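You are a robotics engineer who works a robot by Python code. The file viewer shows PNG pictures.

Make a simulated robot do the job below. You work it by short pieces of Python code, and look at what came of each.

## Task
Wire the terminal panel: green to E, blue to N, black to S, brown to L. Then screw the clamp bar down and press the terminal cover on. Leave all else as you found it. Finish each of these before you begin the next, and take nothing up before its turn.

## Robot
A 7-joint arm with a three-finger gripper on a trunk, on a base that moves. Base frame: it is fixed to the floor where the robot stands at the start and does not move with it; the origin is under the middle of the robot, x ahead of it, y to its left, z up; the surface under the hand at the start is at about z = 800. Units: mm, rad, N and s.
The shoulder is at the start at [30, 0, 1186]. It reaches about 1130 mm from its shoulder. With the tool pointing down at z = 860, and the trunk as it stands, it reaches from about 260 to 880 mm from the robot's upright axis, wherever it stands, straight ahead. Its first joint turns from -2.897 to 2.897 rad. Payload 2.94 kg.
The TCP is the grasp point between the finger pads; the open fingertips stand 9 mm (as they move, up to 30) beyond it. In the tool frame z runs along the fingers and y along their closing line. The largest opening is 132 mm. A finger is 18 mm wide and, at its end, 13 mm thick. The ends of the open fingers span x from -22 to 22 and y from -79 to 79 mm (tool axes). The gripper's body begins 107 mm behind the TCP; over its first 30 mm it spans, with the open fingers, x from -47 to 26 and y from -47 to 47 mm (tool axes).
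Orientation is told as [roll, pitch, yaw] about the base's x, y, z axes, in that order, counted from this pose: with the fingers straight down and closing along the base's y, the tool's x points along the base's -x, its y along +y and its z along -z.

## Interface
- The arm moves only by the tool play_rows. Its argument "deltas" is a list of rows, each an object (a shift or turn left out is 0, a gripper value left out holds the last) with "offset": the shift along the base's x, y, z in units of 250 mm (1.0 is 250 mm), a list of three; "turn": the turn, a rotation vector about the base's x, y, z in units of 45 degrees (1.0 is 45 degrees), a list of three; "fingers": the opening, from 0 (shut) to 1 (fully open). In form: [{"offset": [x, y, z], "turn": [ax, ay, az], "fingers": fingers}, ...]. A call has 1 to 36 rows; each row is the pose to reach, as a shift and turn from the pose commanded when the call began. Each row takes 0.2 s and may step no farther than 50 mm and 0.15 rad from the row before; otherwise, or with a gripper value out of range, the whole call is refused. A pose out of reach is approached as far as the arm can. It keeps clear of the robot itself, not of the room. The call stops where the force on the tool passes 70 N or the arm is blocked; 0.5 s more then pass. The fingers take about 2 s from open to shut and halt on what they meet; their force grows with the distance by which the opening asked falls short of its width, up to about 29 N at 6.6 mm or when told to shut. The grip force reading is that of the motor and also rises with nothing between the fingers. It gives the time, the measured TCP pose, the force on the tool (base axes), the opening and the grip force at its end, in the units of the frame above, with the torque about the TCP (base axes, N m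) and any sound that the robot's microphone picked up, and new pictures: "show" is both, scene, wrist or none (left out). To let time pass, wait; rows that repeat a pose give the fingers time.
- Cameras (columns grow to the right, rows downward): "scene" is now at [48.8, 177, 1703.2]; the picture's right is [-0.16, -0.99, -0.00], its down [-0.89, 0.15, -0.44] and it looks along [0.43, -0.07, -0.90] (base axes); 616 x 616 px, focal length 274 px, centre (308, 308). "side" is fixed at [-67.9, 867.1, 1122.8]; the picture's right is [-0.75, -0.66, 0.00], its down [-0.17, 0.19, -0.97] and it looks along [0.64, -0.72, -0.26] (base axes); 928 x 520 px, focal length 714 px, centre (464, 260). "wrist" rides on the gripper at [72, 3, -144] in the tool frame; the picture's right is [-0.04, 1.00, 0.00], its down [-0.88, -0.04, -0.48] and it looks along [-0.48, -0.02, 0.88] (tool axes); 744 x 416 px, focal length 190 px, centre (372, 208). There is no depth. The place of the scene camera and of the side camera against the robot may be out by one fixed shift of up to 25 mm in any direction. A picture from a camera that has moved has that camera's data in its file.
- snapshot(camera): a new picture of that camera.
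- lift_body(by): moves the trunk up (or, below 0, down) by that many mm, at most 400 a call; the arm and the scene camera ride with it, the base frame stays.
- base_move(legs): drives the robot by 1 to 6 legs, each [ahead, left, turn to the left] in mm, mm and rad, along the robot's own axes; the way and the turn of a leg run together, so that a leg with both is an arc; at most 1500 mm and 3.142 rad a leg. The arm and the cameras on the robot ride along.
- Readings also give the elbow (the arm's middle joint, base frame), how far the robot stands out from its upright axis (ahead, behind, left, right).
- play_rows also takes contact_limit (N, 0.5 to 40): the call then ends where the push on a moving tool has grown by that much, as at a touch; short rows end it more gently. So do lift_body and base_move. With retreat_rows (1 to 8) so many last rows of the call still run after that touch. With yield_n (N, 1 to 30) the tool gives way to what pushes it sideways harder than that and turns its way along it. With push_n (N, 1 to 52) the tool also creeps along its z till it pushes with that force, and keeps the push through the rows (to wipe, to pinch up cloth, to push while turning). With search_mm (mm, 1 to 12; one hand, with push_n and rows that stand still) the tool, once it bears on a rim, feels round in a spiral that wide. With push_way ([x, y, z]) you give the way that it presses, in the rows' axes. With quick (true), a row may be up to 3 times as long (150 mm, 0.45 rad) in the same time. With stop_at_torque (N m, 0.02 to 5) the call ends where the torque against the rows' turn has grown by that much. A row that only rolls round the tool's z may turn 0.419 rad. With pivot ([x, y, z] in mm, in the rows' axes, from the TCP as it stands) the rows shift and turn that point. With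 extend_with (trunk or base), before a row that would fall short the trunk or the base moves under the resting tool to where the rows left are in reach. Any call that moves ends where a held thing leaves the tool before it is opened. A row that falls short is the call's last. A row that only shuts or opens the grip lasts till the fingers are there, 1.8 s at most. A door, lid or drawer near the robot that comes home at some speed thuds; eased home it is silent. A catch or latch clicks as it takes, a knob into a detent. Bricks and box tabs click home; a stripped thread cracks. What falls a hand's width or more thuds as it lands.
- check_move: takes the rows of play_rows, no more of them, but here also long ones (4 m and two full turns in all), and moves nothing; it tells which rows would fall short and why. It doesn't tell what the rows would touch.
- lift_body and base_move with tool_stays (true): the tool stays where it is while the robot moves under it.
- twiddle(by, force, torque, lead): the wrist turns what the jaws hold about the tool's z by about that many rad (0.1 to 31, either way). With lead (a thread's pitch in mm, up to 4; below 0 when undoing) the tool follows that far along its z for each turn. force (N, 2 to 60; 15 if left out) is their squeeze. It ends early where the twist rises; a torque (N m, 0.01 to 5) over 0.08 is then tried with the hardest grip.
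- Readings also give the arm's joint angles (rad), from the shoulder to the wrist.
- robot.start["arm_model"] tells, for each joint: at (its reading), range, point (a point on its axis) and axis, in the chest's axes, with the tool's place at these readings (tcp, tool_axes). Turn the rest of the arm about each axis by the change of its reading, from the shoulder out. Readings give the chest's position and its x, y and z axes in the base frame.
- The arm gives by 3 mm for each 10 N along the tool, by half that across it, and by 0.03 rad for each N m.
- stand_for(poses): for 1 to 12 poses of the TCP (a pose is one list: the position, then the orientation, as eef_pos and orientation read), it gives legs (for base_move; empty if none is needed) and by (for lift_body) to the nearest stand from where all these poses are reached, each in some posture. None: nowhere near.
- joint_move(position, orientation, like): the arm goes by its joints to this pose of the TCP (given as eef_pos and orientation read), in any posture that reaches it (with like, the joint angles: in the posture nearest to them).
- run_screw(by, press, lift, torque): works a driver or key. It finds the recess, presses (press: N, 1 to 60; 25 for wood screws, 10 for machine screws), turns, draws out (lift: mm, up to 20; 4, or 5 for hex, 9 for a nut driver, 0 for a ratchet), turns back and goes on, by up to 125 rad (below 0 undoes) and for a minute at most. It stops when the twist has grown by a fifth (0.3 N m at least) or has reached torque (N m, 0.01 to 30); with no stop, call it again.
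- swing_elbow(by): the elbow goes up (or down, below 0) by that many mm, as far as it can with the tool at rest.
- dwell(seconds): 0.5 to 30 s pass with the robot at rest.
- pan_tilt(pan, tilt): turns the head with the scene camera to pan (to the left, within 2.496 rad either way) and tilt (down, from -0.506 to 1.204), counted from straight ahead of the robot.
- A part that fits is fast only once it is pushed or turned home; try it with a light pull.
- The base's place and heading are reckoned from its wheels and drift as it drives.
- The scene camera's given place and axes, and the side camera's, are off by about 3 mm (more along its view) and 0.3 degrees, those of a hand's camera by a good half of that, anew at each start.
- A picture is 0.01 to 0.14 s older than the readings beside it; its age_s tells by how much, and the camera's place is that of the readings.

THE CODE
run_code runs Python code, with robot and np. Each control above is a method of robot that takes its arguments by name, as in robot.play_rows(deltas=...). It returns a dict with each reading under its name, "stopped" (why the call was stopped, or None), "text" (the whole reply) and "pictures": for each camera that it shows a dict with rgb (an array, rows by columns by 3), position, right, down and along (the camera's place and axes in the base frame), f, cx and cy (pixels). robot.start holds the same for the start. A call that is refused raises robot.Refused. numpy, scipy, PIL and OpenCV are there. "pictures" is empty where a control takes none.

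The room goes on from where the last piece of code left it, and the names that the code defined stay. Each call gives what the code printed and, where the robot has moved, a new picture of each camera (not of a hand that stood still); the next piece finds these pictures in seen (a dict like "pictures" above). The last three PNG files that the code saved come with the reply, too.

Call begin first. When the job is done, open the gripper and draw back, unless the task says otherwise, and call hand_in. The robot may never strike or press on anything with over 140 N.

Request:
begin()

```text
The code runs in /workdir/runs/start0.
time_s: 0.0
eef_pos: [480.9, -224.1, 1010.9]
orientation: [-0.001, 0.001, 0.001]
force: [0.0, 0.7, -1.0]
torque: [0.02, 0.01, -0.01]
grip_width: 132.0
gripper_force: 0.0
joint angles: [0.464, 0.148, 0.468, 1.808, 0.002, 0.716, -0.466]
elbow: [205.1, -87.9, 1566.0]
trunk travel left (down, up): [-250.0, 290.0]
robot x, y, heading: [0.1, 1.9, -0.003]
stands out: [546.0, 270.0, 272.0, 313.0]
chest position: [3.3, -0.3, 1186.0]
chest axes: [[1.0, 0.0, -0.0038], [0.0, 1.0, 0.0007], [0.0038, -0.0007, 1.0]]
head pan, tilt: [-0.162, 1.112]
at 0 s; pictures: scene, wrist, side
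```

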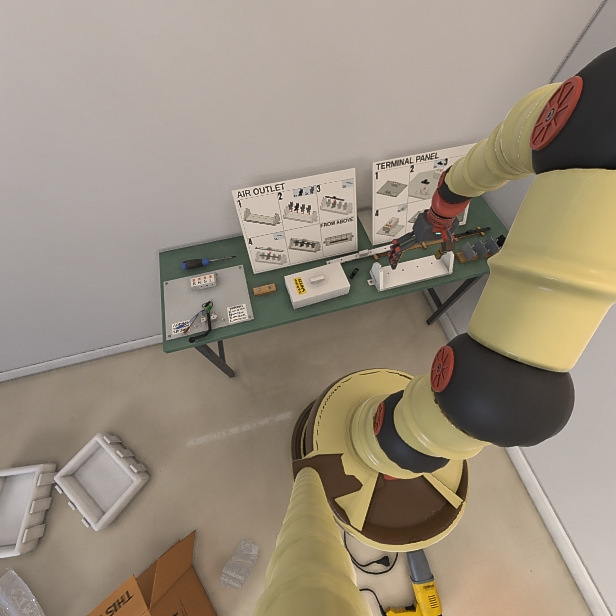

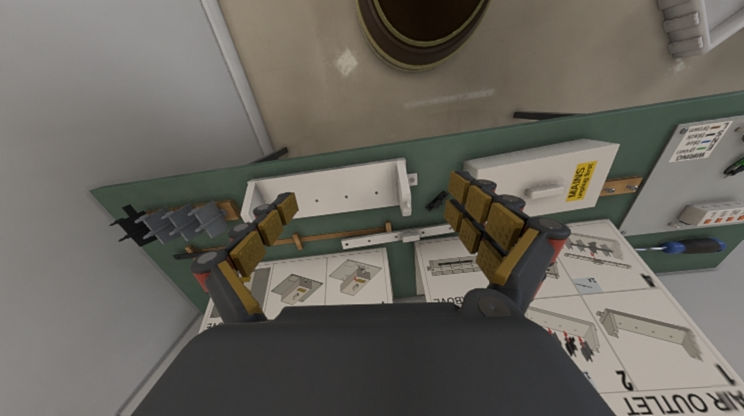

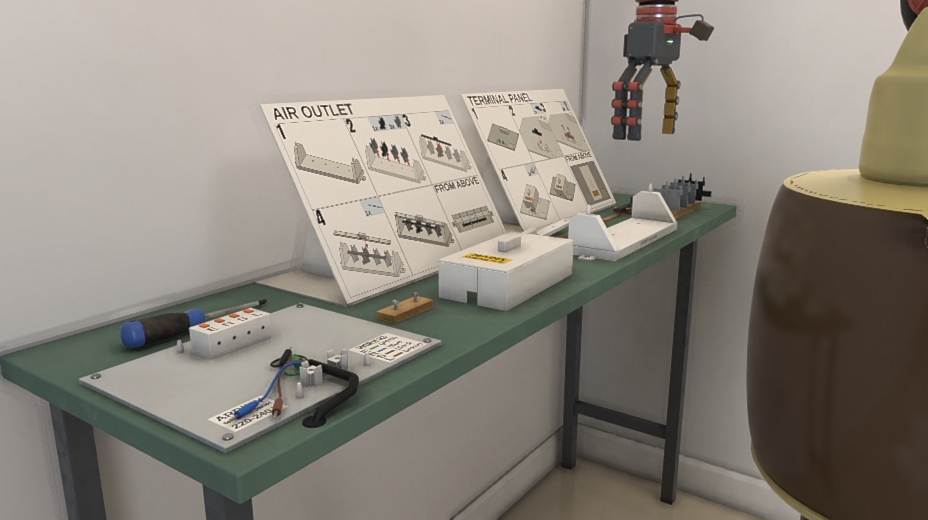

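```python
import numpy as np, cv2
from PIL import Image
print({k:(v if k not in('pictures',) else None) for k,v in robot.start.items()})
for c,p in robot.start['pictures'].items():
    print(c,{k:v for k,v in p.items() if k!='rgb'}, p['rgb'].shape)
def crop(p,x0,y0,x1,y1,s,name):
    im=p['rgb'] if isinstance(p,dict) else p
    c=im[y0:y1,x0:x1]
    c=cv2.resize(c,None,fx=s,fy=s,interpolation=cv2.INTER_CUBIC)
    Image.fromarray(c).save(name)
P=robot.start['pictures']
crop(P['side'],60,270,460,470,4,'a.png')
crop(P['side'],440,80,640,260,6,'b.png')
crop(P['scene'],150,230,370,360,7,'c.png')
```

```text
{'stopped': None, 'text': 'time_s: 0.0\neef_pos: [480.9, -224.1, 1010.9]\norientation: [-0.001, 0.001, 0.001]\nforce: [0.0, 0.7, -1.0]\ntorque: [0.02, 0.01, -0.01]\ngrip_width: 132.0\ngripper_force: 0.0\njoint angles: [0.464, 0.148, 0.468, 1.808, 0.002, 0.716, -0.466]\nelbow: [205.1, -87.9, 1566.0]\ntrunk travel left (down, up): [-250.0, 290.0]\nrobot x, y, heading: [0.1, 1.9, -0.003]\nstands out: [546.0, 270.0, 272.0, 313.0]\nchest position: [3.3, -0.3, 1186.0]\nchest axes: [[1.0, 0.0, -0.0038], [0.0, 1.0, 0.0007], [0.0038, -0.0007, 1.0]]\nhead pan, tilt: [-0.162, 1.112]', 'time_s': 0.0, 'eef_pos': [480.9, -224.1, 1010.9], 'orientation': [-0.001, 0.001, 0.001], 'force': [0.0, 0.7, -1.0], 'torque': [0.02, 0.01, -0.01], 'grip_width': 132.0, 'gripper_force': 0.0, 'joint angles': [0.464, 0.148, 0.468, 1.808, 0.002, 0.716, -0.466], 'elbow': [205.1, -87.9, 1566.0], 'trunk travel left (down, up)': [-250.0, 290.0], 'robot x, y, heading': [0.1, 1.9, -0.003], 'stands out': [546.0, 270.0, 272.0, 313.0], 'chest position': [3.3, -0.3, 1186.0], 'chest axes': [[1.0, 0.0, -0.0038], [0.0, 1.0, 0.0007], [0.0038, -0.0007, 1.0]], 'head pan, tilt': [-0.162, 1.112], 'pictures': None, 'arm_model':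 {'at': [0.46496, 0.14818, 0.46688, 1.80764, 0.00175, 0.71646, -0.46618], 'range': [[-2.86234, 2.86234], [-1.46608, 2.05949], [-0.45379, 1.65806], [0.03491, 2.56563], [-2.86234, 2.86234], [-2.00713, 2.00713], [-3.00197, 3.00197]], 'point': [[26.2, 0.7, -176.8], [25.5, 0.8, 1.2], [54.2, -13.8, 222.4], [199.3, -86.8, 381.7], [305.3, -139.9, 310.1], [471.3, -222.9, 99.5], [471.7, -222.9, 29.5]], 'axis': [[0.0038, -0.0007, -1.0], [0.4483, 0.8939, 0.0011], [0.4483, 0.8939, 0.0011], [0.4483, 0.8939, 0.0011], [0.5915, -0.2958, -0.7501], [0.4495, 0.8933, 0.0022], [0.0065, -0.0008, -1.0]], 'slides': [False, False, False, False, False, False, False], 'tcp': [473.0, -223.1, -168.5], 'tool_axes': [[-1.0, 0.0, -0.0065], [0.0, 1.0, -0.0008], [0.0065, -0.0008, -1.0]]}}
scene {'position': array([  48.8,  177. , 1703.2]), 'right': array([-1.618e-01, -9.868e-01, -1.000e-04]), 'down': array([-0.8865,  0.1454, -0.4394]), 'along': array([ 0.4336, -0.0711, -0.8983]), 'f': 274.1, 'cx': 308.0, 'cy': 308.0, 'age_s': 0.128} (616, 616, 3)
wrist {'position': array([ 407.9, -220.3, 1155.9]), 'right': array([ 0.0441,  0.9991, -0.0011]), 'down': array([ 0.8795, -0.0383,  0.4745]), 'along': array([ 0.4739, -0.0219, -0.8803]), 'f': 189.7, 'cx': 372.0, 'cy': 208.0, 'age_s': 0.125} (416, 744, 3)
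side {'position': array([ -67.9,  867.1, 1122.8]), 'right': array([-0.7505, -0.6608,  0.    ]), 'down': array([-0.1713,  0.1946, -0.9658]), 'along': array([ 0.6383, -0.7249, -0.2592]), 'f': 714.3, 'cx': 464.0, 'cy': 260.0, 'age_s': 0.102} (520, 928, 3)
at 0 s; pictures: a.png, b.png, c.png
```

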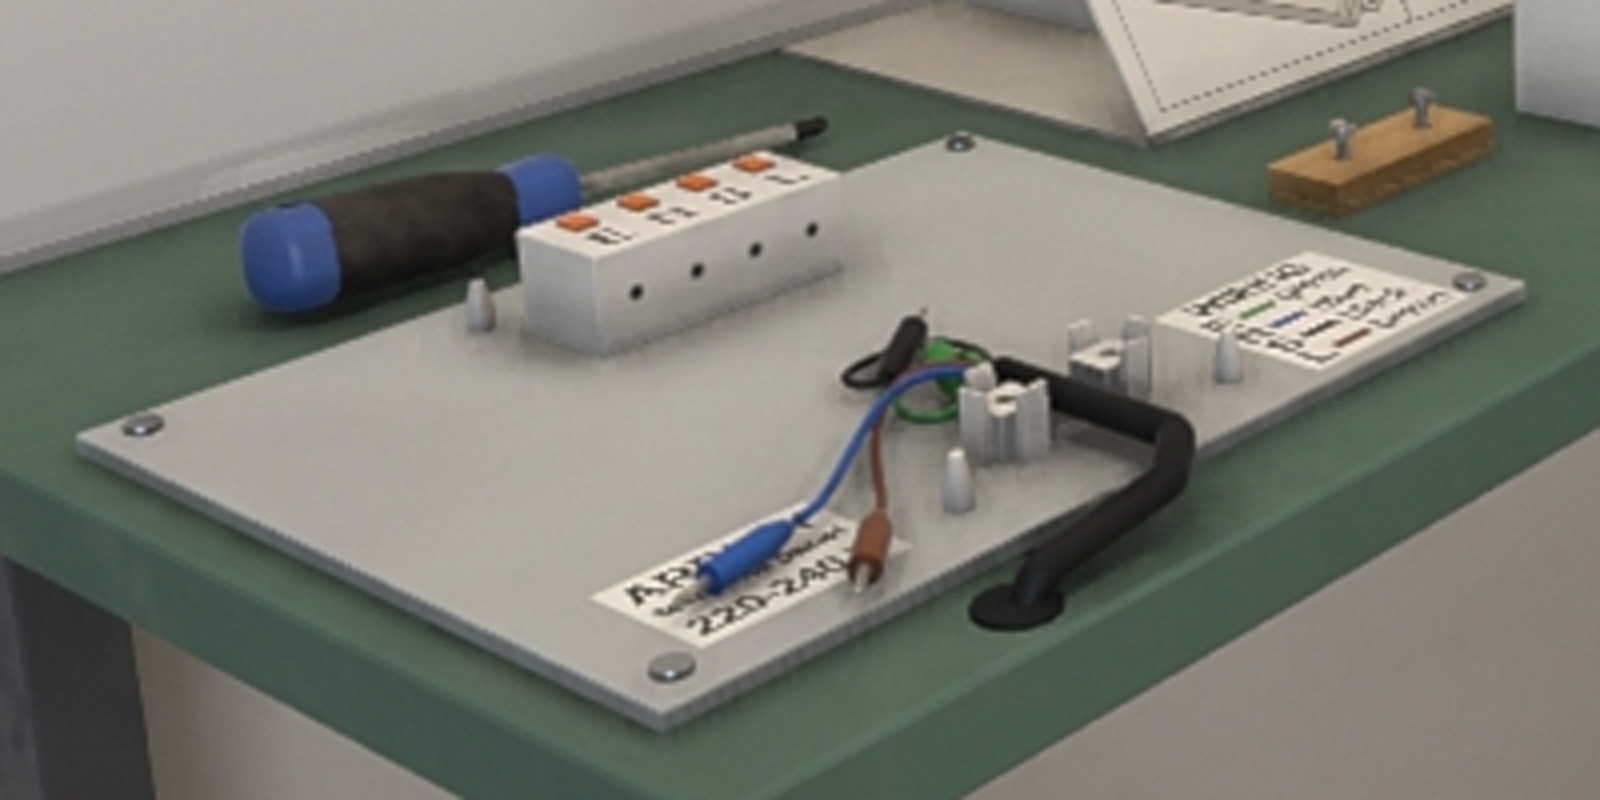

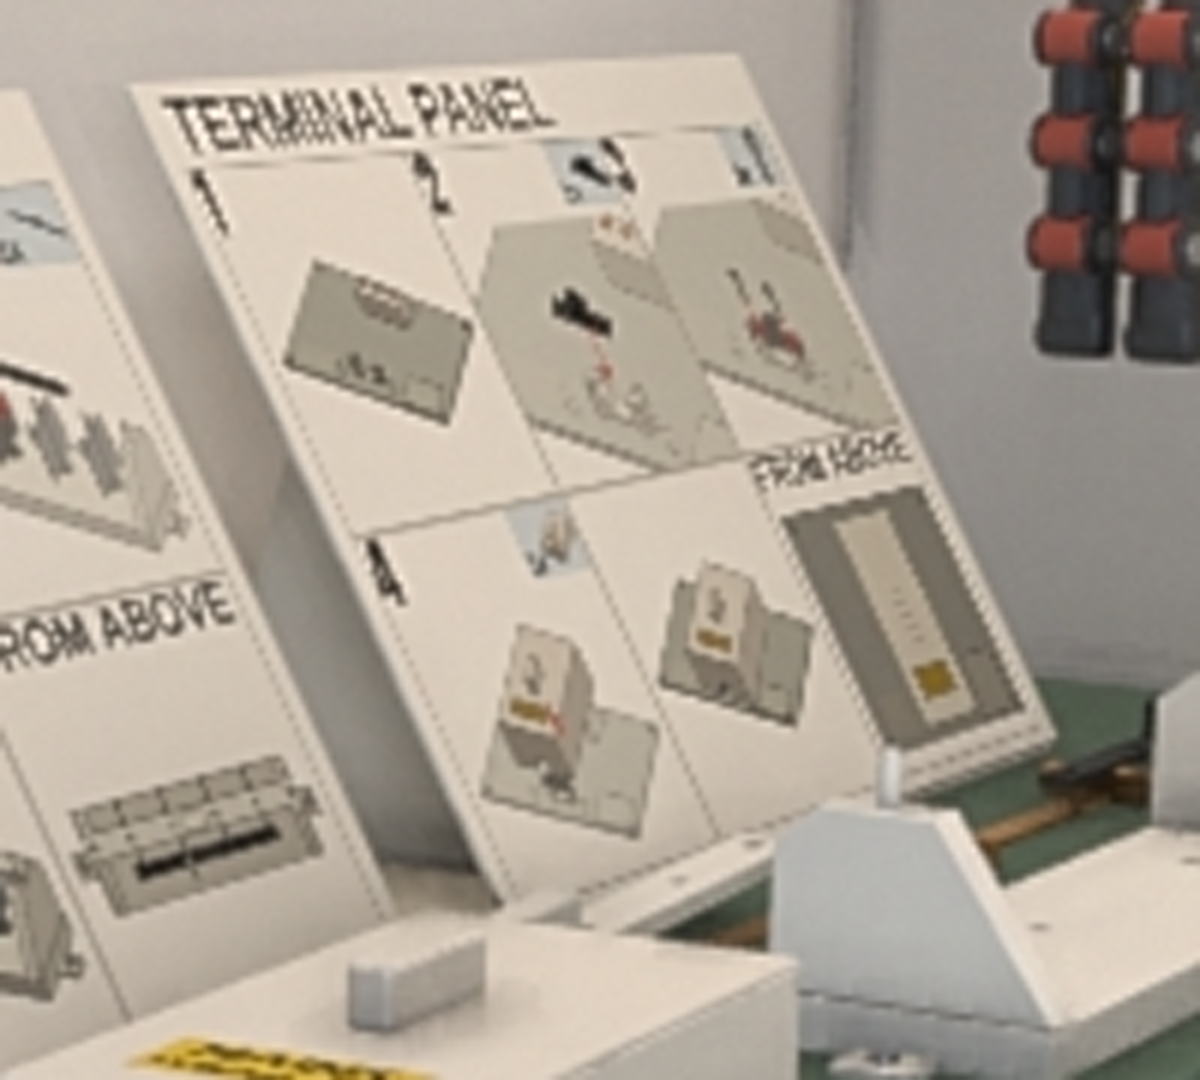

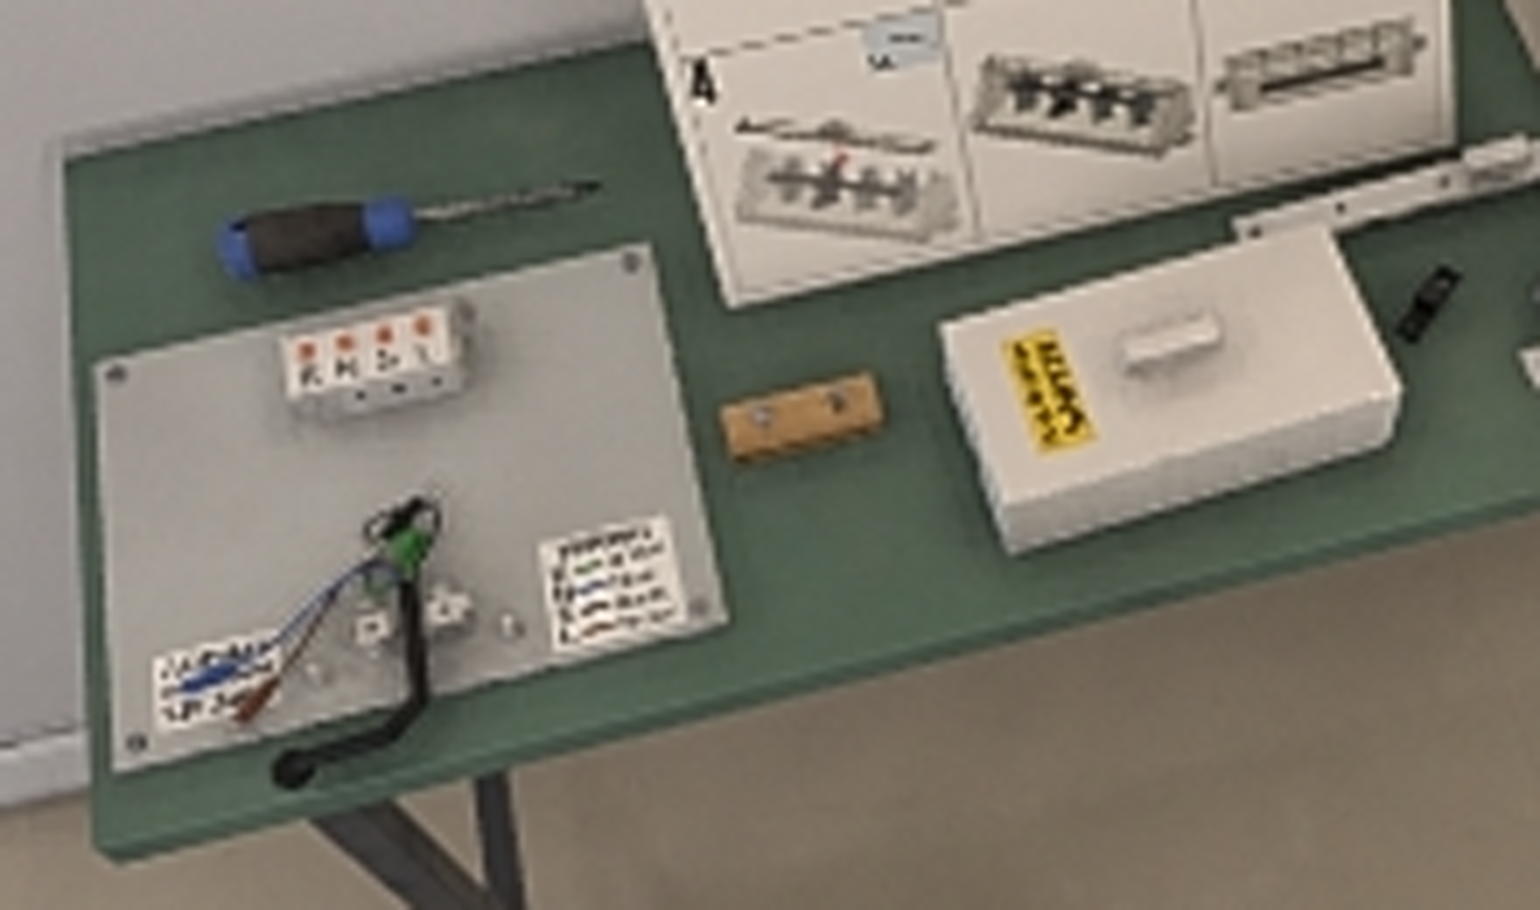

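```python
from scipy.spatial.transform import Rotation as Rot
R0=np.diag([-1.,1,-1])
def o2R(o): return Rot.from_euler('xyz',o).as_matrix()@R0
def R2o(R): return Rot.from_matrix(R@R0.T).as_euler('xyz')
def ray(p,u,v):
    d=np.array(p['along'])+np.array(p['right'])*(u-p['cx'])/p['f']+np.array(p['down'])*(v-p['cy'])/p['f']
    return np.array(p['position'],float),d/np.linalg.norm(d)
def onz(p,u,v,z):
    o,d=ray(p,u,v); return o+d*(z-o[2])/d[2]
def proj(p,X):
    d=np.array(X,float)-np.array(p['position']); w=d@np.array(p['along'])
    return np.array([p['cx']+p['f']*(d@np.array(p['right']))/w,p['cy']+p['f']*(d@np.array(p['down']))/w])
def tri(obs):
    A=np.zeros((3,3));b=np.zeros(3)
    for p,u,v in obs:
        o,d=ray(p,u,v);M=np.eye(3)-np.outer(d,d);A+=M;b+=M@o
    X=np.linalg.solve(A,b)
    return X,[np.round(proj(p,X)-[u,v],1).tolist() for p,u,v in obs]
np.set_printoptions(precision=2,suppress=True)
S=P['scene'];D=P['side']
def sc(x,y): return (S,150+(x+.5)/7-.5,230+(y+.5)/7-.5)
def sd(x,y): return (D,60+(x+.5)/4-.5,270+(y+.5)/4-.5)
for n,a,b in [('scr FL',(117,375),(143,425)),('scr NL',(136,742),(672,666)),('scr FR',(631,262),(960,143)),('scr NR',(698,607),(1468,281)),('btnE',(308,351),(577,222)),('btnL',(424,326),(755,163)),('screw1',(763,413),(1342,125)),('screw2',(838,398),(1421,94)),('sdtip',(598,186),(826,125))]:
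    print(n,tri([sc(*a),sd(*b)]))
print(onz(S,150+1430/7,230+303/7,800))
print(onz(S,410,200,900))
```

```text
scr FL (array([660.24, 612.04, 821.51]), [[0.6, 0.5], [-2.3, -1.4]])
scr NL (array([445.64, 590.28, 822.24]), [[0.5, 0.4], [-2.2, -1.3]])
scr FR (array([689.96, 338.  , 820.6 ]), [[0.4, 0.3], [-1.2, -0.7]])
scr NR (array([475.38, 316.57, 820.58]), [[0.2, 0.2], [-0.7, -0.4]])
btnE (array([639.09, 500.92, 850.59]), [[0.5, 0.4], [-1.7, -1.1]])
btnL (array([644.79, 441.34, 850.89]), [[0.5, 0.4], [-1.5, -1.0]])
screw1 (array([573.75, 273.06, 835.64]), [[0.2, 0.2], [-0.6, -0.4]])
screw2 (array([576.83, 233.83, 835.77]), [[0.1, 0.1], [-0.3, -0.2]])
sdtip (array([745.28, 353.43, 819.  ]), [[0.5, 0.4], [-1.5, -1.0]])
[604.6  -97.55 800.  ]
[ 849.21 -371.91  900.  ]
at 0 s; pictures: none, as the robot has not moved
```

```python
st={'r':robot.start}
def upd(r):
    st['r']=r; return r
def pose():
    r=st['r']; return np.array(r['eef_pos'],float), o2R(r['orientation'])
def brief(r=None):
    r=r or st['r']
    print('t',r['time_s'],'p',r['eef_pos'],'o',r['orientation'],'F',r['force'],'T',r['torque'],'w',r['grip_width'],'gf',r['gripper_force'],'stop',r['stopped'])
    for l in r['text'].split('\n'):
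        if not l.startswith(('time_s','eef_pos','orientation','force:','torque','grip_width','gripper_force','joint angles','elbow','trunk travel','robot x','stands out','chest','head pan')): print('   |',l)
def mkrows(dp,rv,fingers=None,step=40,astep=0.12,hold=0):
    dp=np.array(dp,float);rv=np.array(rv,float)
    n=max(1,int(np.ceil(max(np.linalg.norm(dp)/step,np.linalg.norm(rv)/astep))))
    rows=[]
    for i in range(1,n+1):
        d={'offset':(dp*i/n/250).tolist(),'turn':(rv*i/n/(np.pi/4)).tolist()}
        if fingers is not None: d['fingers']=float(fingers)
        rows.append(d)
    rows+= [dict(rows[-1]) for _ in range(hold)]
    return rows
def rel(dp=(0,0,0),rv=(0,0,0),fingers=None,step=40,astep=0.12,hold=0,**kw):
    dp=np.array(dp,float);rv=np.array(rv,float)
    n=max(1,int(np.ceil(max(np.linalg.norm(dp)/step,np.linalg.norm(rv)/astep))))
    k=int(np.ceil((n+hold)/35))
    for j in range(k):
        r=upd(robot.play_rows(deltas=mkrows(dp/k,rv/k,fingers,step,astep,hold if j==k-1 else 0),**kw))
        if r['stopped']: break
    return r
def goto(p=None,R=None,**kw):
    p0,Rc=pose()
    dp=np.zeros(3) if p is None else np.array(p,float)-p0
    if R is not None and np.shape(R)==(3,): R=o2R(R)
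    rv=np.zeros(3) if R is None else Rot.from_matrix(R@Rc.T).as_rotvec()
    return rel(dp,rv,**kw)
def snap(c='wrist'):
    r=robot.snapshot(camera=c); return r['pictures'][c]
def save(p,name,s=2,box=None,flip=False):
    im=p['rgb']
    if box: im=im[box[1]:box[3],box[0]:box[2]]
    im=cv2.resize(im,None,fx=s,fy=s,interpolation=cv2.INTER_CUBIC)
    if flip: im=im[::-1,::-1]
    Image.fromarray(im).save(name)
for n,a,b in [('sheetTL',(S,373,162),(D,461,94)),('sheetBL',(S,373,245),(D,525,232))]:
    print(n,tri([a,b]))
for uv in [(150,478),(105,433),(98,532),(55,465),(195,532),(240,560),(215,612)]: print(uv,onz(S,*uv,0))
brief(goto([560,-330,1060],[0,-0.45,0]))
w=snap();save(w,'a.png',2,flip=True)
```

```text
sheetTL (array([ 866.96, -184.64, 1075.66]), [[0.2, 0.2], [-0.4, -0.3]])
sheetBL (array([ 711.83, -195.54,  824.06]), [[-0.3, -0.5], [1.1, 0.5]])
(150, 478) [  15.41 1032.27    0.  ]
(105, 433) [ 280.03 1302.59    0.  ]
(98, 532) [-177.29 1265.8     0.  ]
(55, 465) [ 160.14 1544.16    0.  ]
(195, 532) [-254.85  792.72    0.  ]
(240, 560) [-397.56  579.03    0.  ]
(215, 612) [-559.3   699.39    0.  ]
t 5.6 p [556.9, -330.7, 1060.4] o [0.005, -0.45, 0.002] F [-0.2, 0.5, -0.2] T [-0.03, -0.03, -0.02] w 132.0 gf 0.1 stop None
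   | joints allow a turn about the tool's z of: [4.189, -1.92]
at 6 s; pictures: scene, wrist, side, a.png
```

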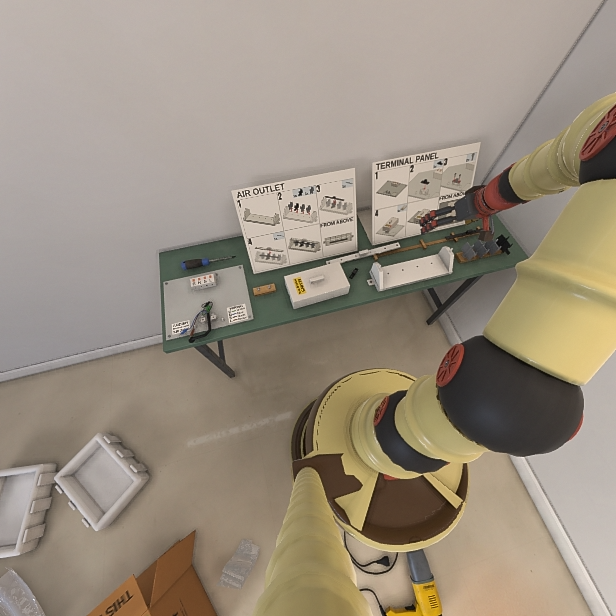

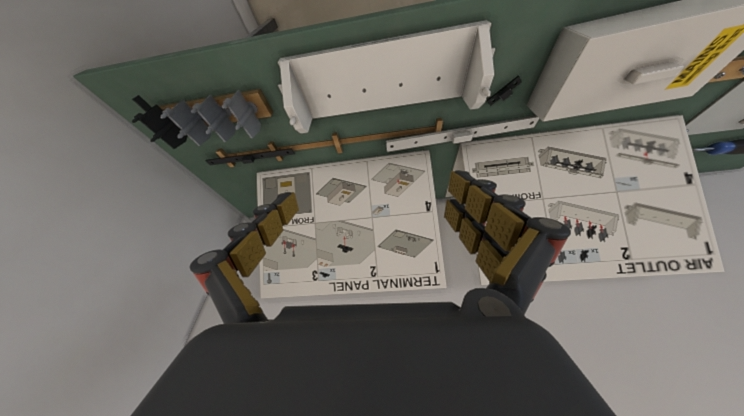

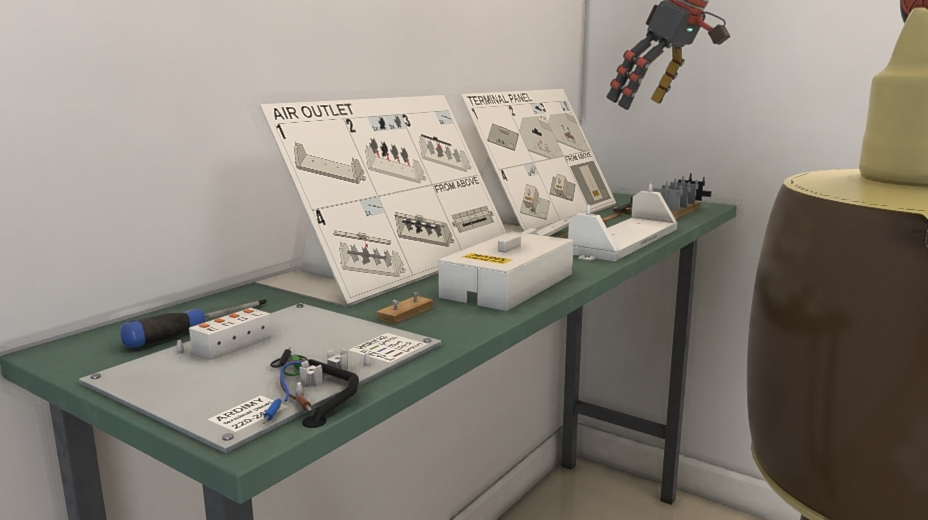

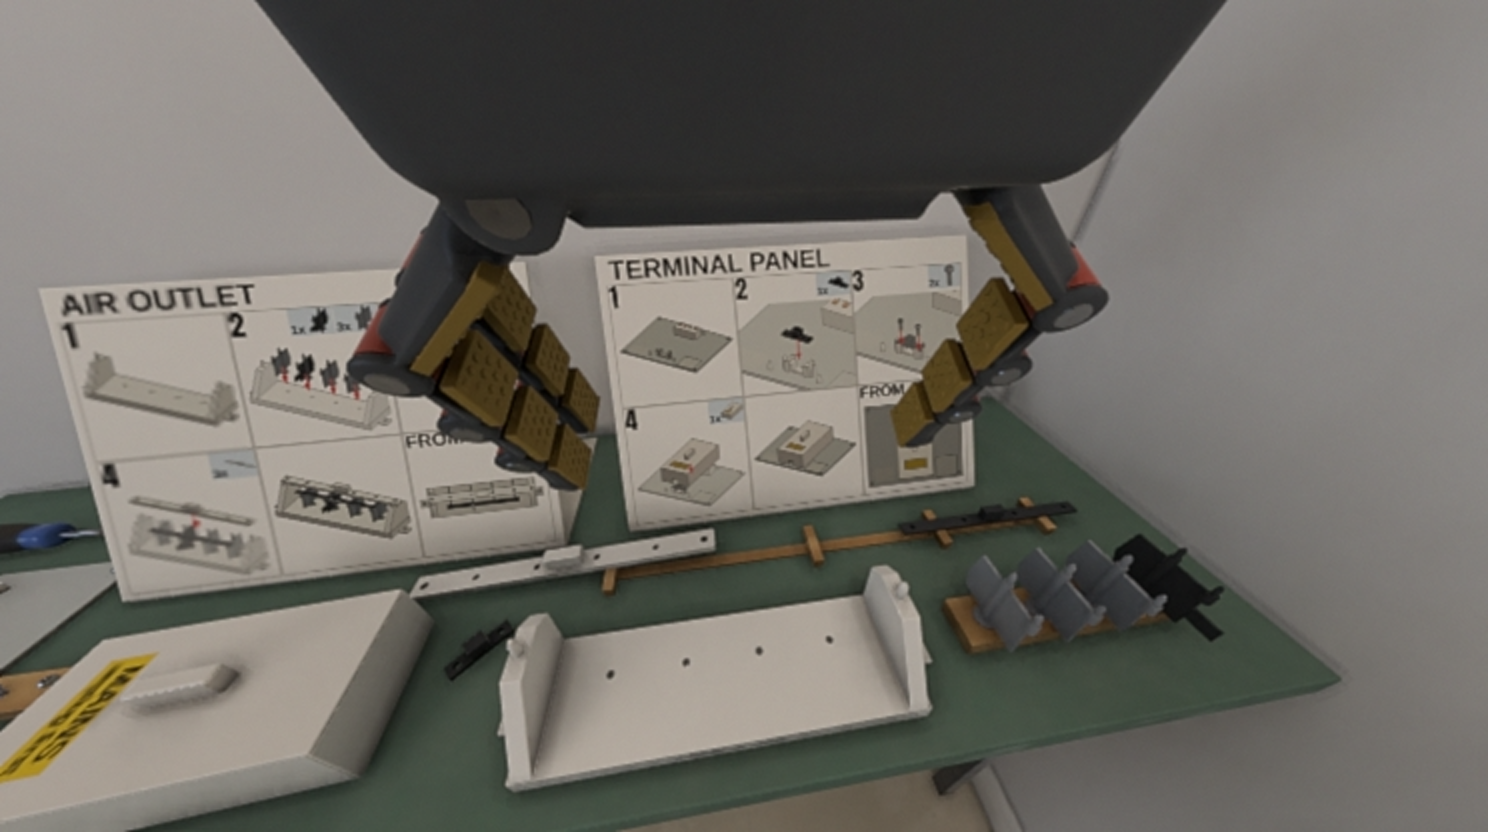

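```python
brief(goto([715,-385,1020],[0,-0.45,0]))
w=snap();save(w,'a.png',4,box=(200,80,560,310),flip=True)
```

```text
t 11.5 p [718.8, -383.7, 1019.3] o [0.0, -0.449, -0.003] F [-0.3, -0.3, -0.1] T [0.0, 0.0, 0.02] w 132.0 gf 0.1 stop None
   | joints allow a turn about the tool's z of: [3.84, -2.094]
at 12 s; pictures: scene, wrist, side, a.png
```

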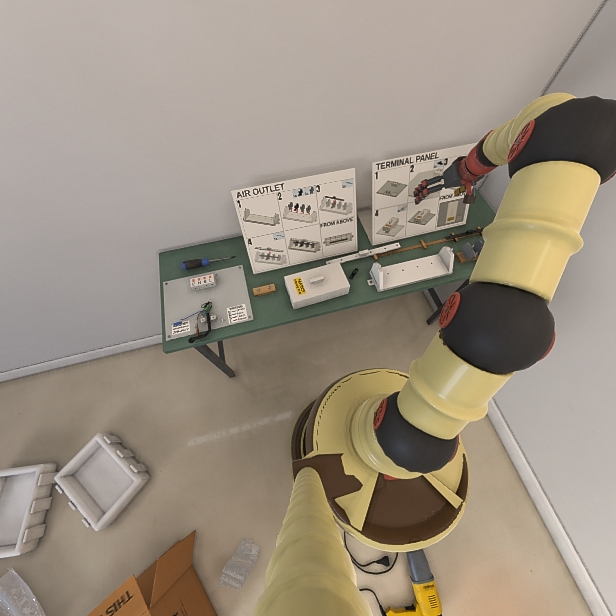

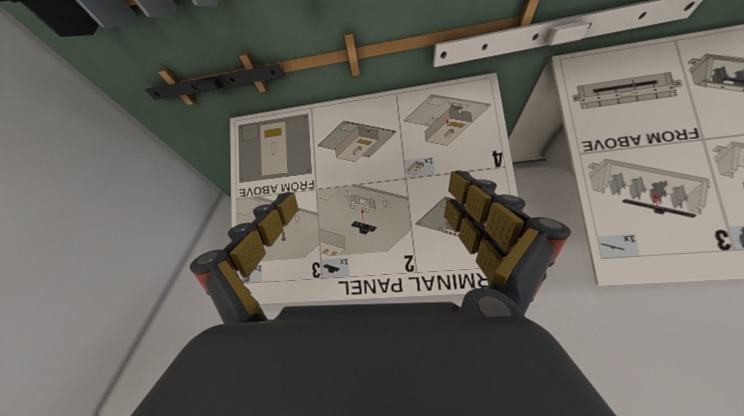

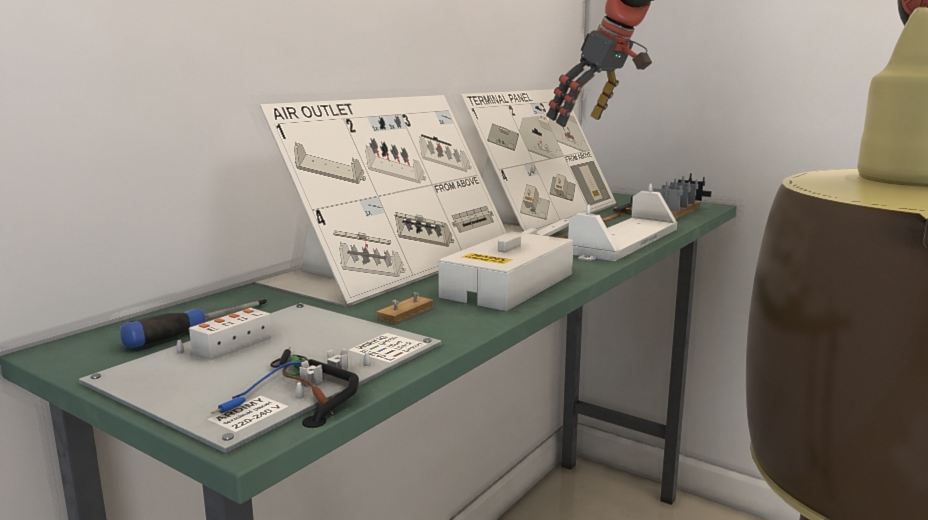

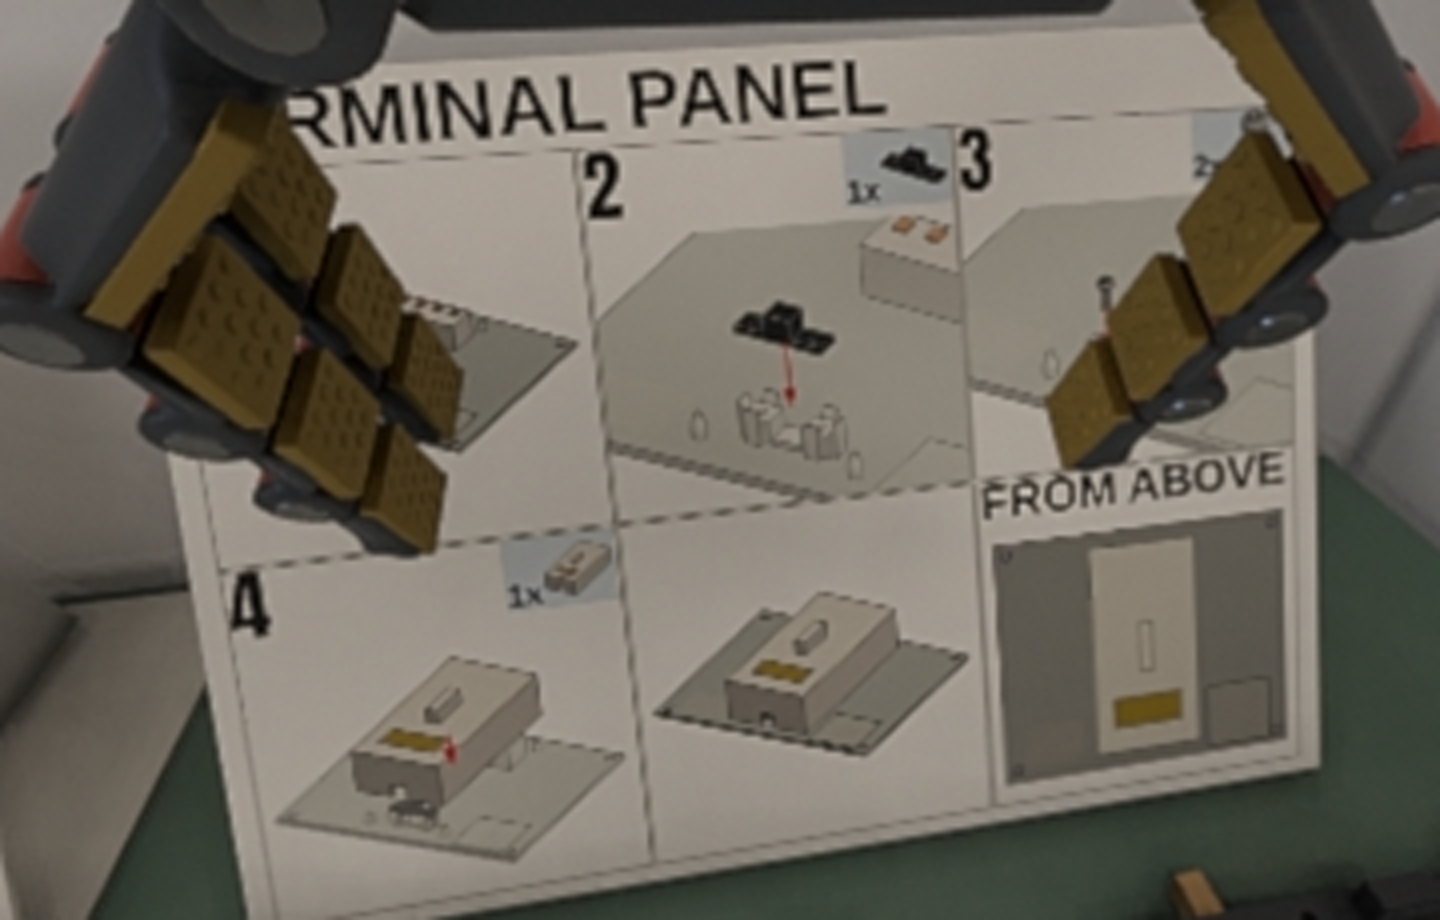

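```python
brief(goto([540,-250,1100],[0,0,0]))
brief(goto([520,60,1080],[0,0,0]))
r=upd(robot.base_move(legs=[[0,300,0]]));print(r['text'])
```

```text
t 17.6 p [538.8, -248.0, 1100.3] o [-0.005, -0.001, -0.003] F [-1.3, 0.2, 0.5] T [-0.02, -0.03, 0.0] w 132.0 gf 0.1 stop None
   | joints allow a turn about the tool's z of: [3.316, -2.443]
t 20.5 p [515.5, 57.3, 1080.0] o [0.001, -0.004, 0.004] F [0.3, 0.5, 0.3] T [0.0, -0.02, 0.01] w 132.0 gf 0.0 stop None
   | joints allow a turn about the tool's z of: [2.793, -2.967]
time_s: 22.8
eef_pos: [516.1, 357.2, 1080.4]
orientation: [0.003, -0.004, 0.006]
force: [0.1, -1.2, -0.1]
torque: [-0.02, -0.03, 0.04]
grip_width: 132.0
gripper_force: 0.1
joint angles: [-0.108, 0.03, 0.44, 1.815, 0.003, 0.848, 0.103]
elbow: [171.6, 318.8, 1591.2]
trunk travel left (down, up): [-250.0, 290.0]
robot x, y, heading: [-0.1, 300.7, 0.005]
stands out: [572.0, 270.0, 274.0, 270.0]
chest position: [3.5, 304.0, 1185.5]
chest axes: [[1.0, 0.002, -0.0037], [-0.002, 1.0, -0.0004], [0.0037, 0.0004, 1.0]]
head pan, tilt: [-0.162, 1.112]
at 23 s; pictures: scene, wrist, side
```

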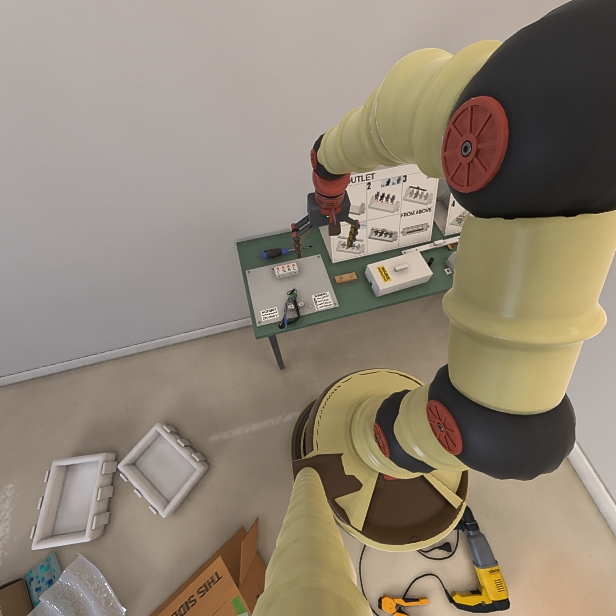

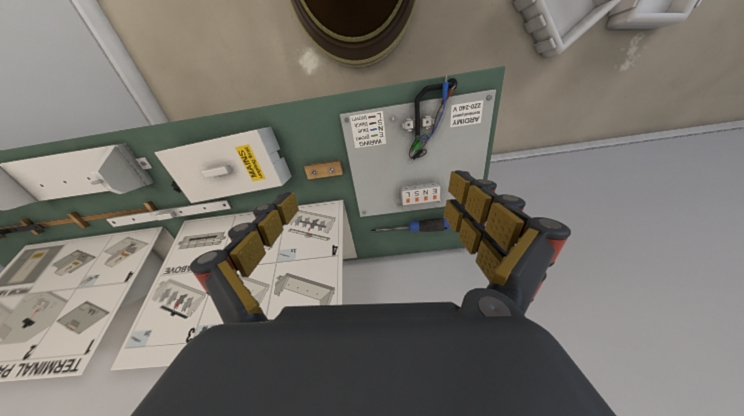

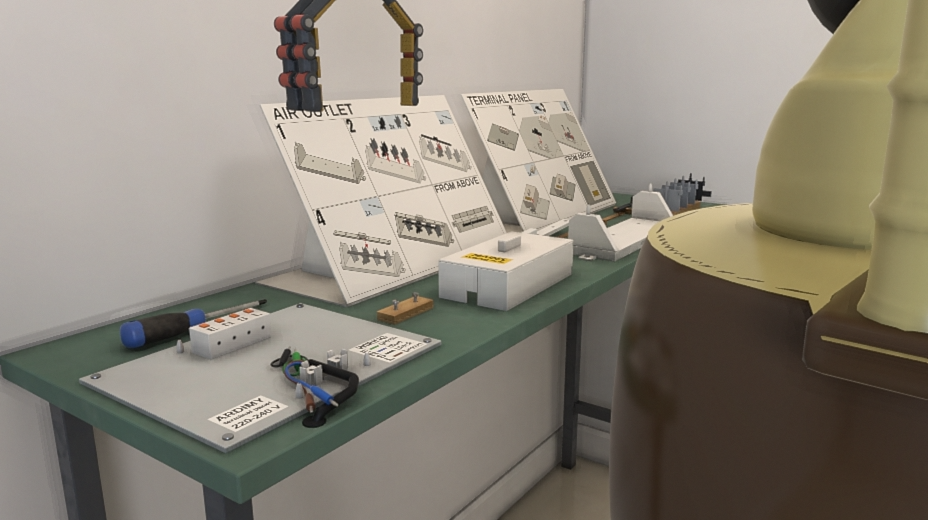

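```python
brief(goto([560,465,900],[0,0,0.09]))
ims=[];iw=[]
for i in range(6):
    s=snap('side'); w=snap('wrist')
    ims.append(cv2.resize(s['rgb'][320:440,200:380],None,fx=3,fy=3,interpolation=cv2.INTER_CUBIC))
    iw.append(cv2.resize(w['rgb'][0:180,280:460][::-1,::-1],None,fx=3,fy=3,interpolation=cv2.INTER_CUBIC))
    upd(robot.dwell(seconds=1.0))
def grid(ims,n,name):
    while len(ims)%n: ims=ims+[np.zeros_like(ims[0])]
    Image.fromarray(np.vstack([np.hstack(ims[i:i+n]) for i in range(0,len(ims),n)])).save(name)
grid(ims,3,'a.png');grid(iw,3,'b.png')
```

```text
t 28.1 p [561.1, 470.6, 896.9] o [-0.002, -0.001, 0.086] F [0.2, 0.2, -0.9] T [0.01, 0.01, 0.0] w 132.0 gf 0.1 stop None
   | joints allow a turn about the tool's z of: [2.793, -3.142]
at 35 s; pictures: scene, wrist, side, a.png, b.png
```

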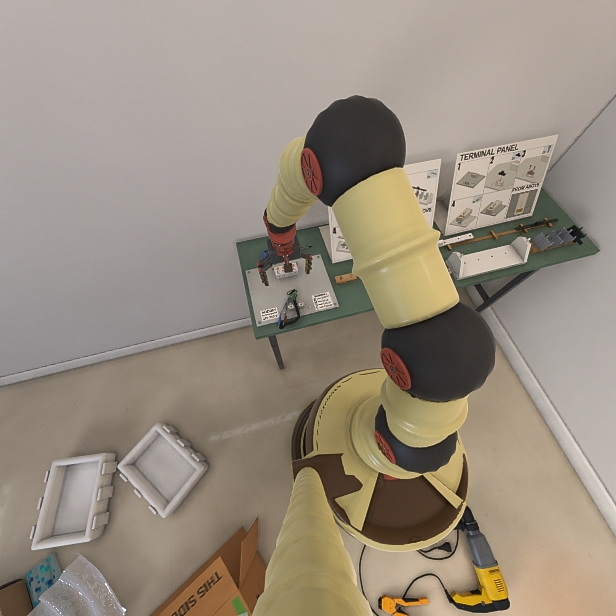

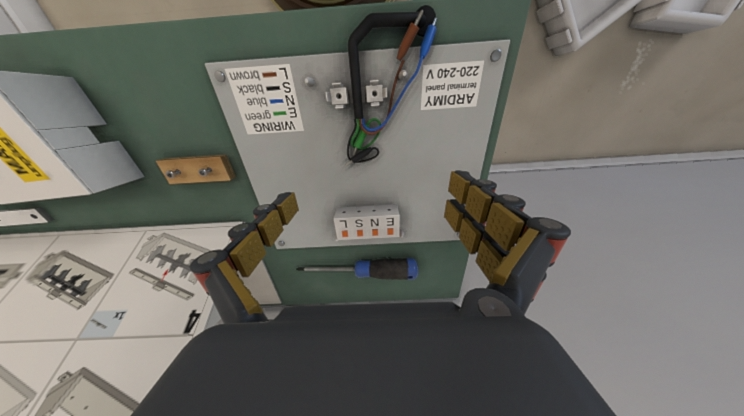

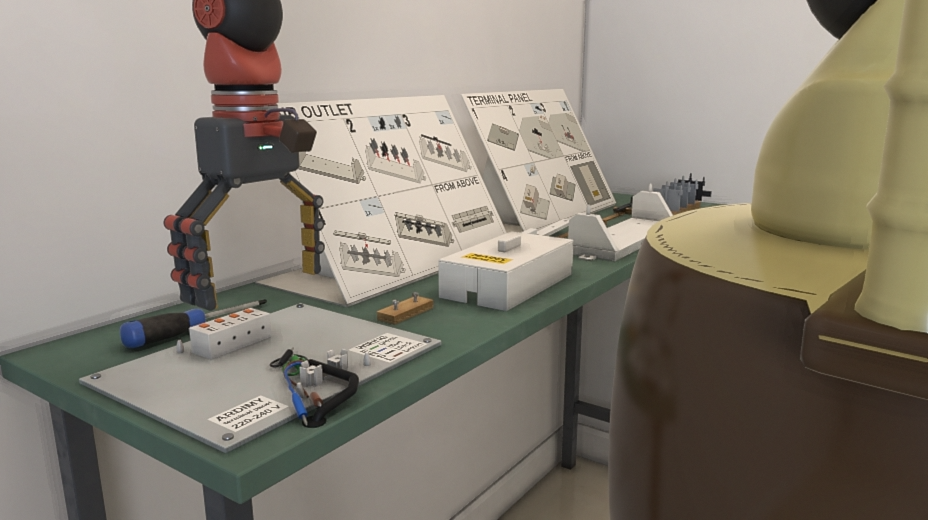

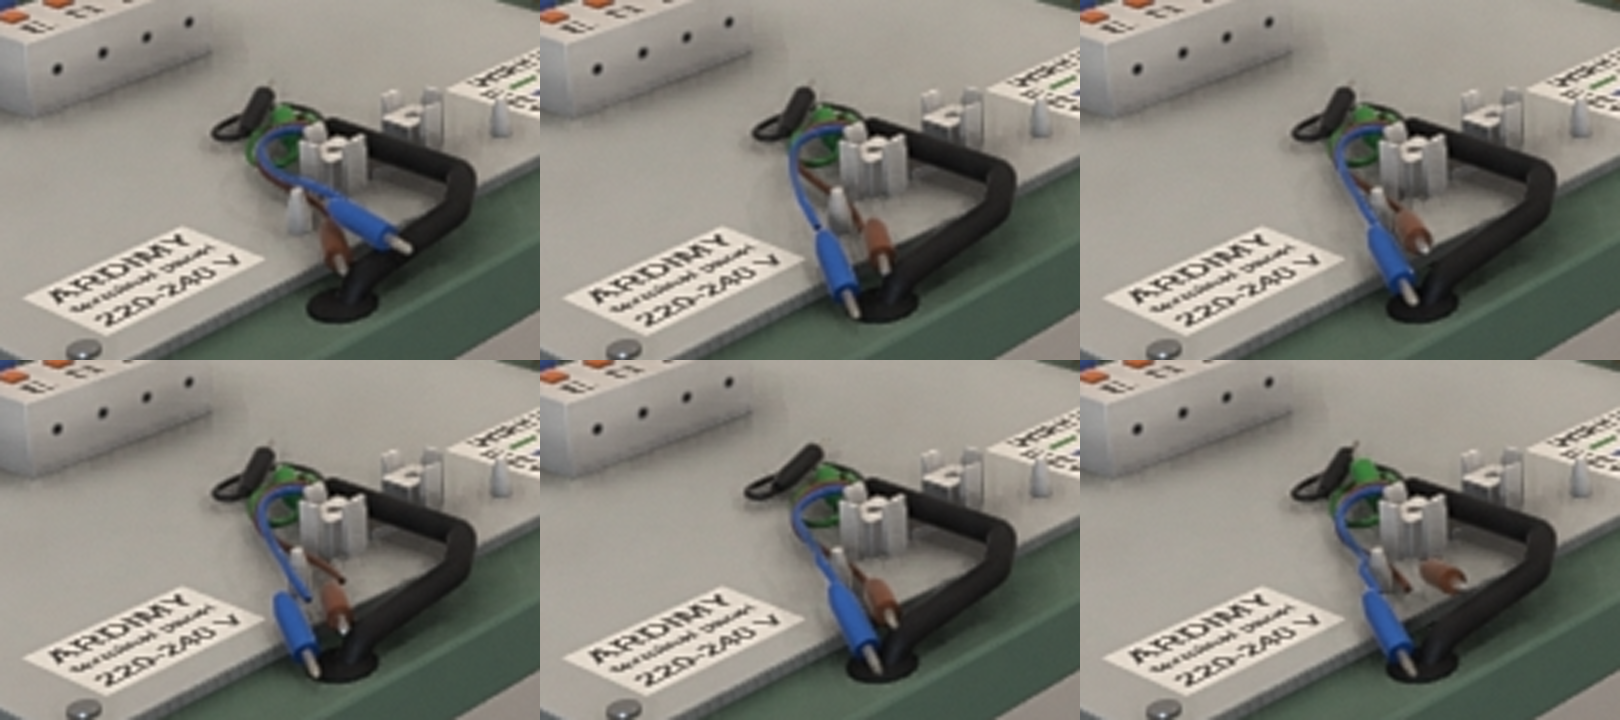

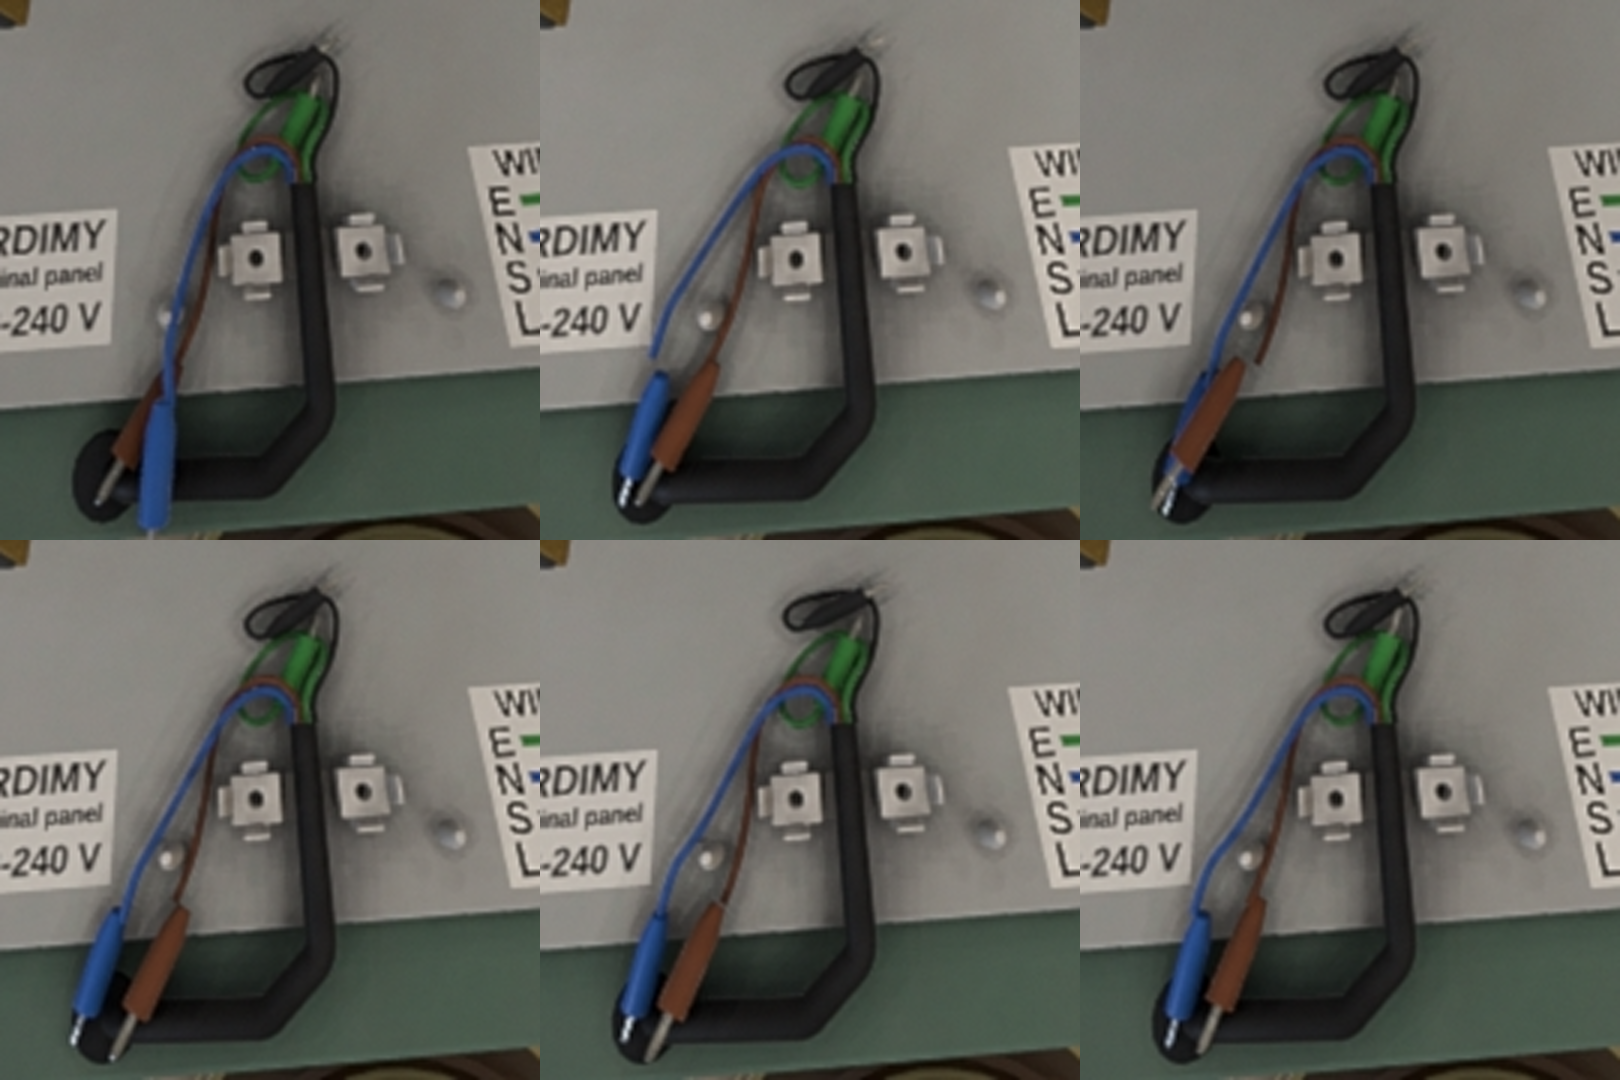

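```python
views=[]
def view(p,o,tag=None):
    goto(p,o,hold=2)
    upd(robot.dwell(seconds=0.5))
    r=robot.snapshot(camera='wrist'); upd(r) if 'eef_pos' in r else None
    w=r['pictures']['wrist']; w=dict(w); w['tp'],w['tR']=pose(); w['side']=snap('side')
    views.append(w); print(len(views)-1,st['r']['eef_pos'],st['r']['orientation'])
    return w
view([560,465,890],[0,0,0.09])
view([620,475,890],[0,-0.5,0.09])
view([580,440,890],[0,-0.3,-0.8])
view([580,500,890],[0,-0.3,0.9])
for i,n in zip([1,2,3],'abc'): save(views[i],n+'.png',2,flip=True)
```

```text
0 [559.7, 464.9, 890.1] [0.001, 0.0, 0.094]
1 [618.8, 473.0, 893.6] [0.0, -0.497, 0.089]
2 [580.3, 439.0, 887.8] [-0.002, -0.305, -0.796]
3 [580.4, 500.5, 891.2] [0.0, -0.298, 0.897]
at 49 s; pictures: scene, wrist, side, a.png, b.png, c.png
```

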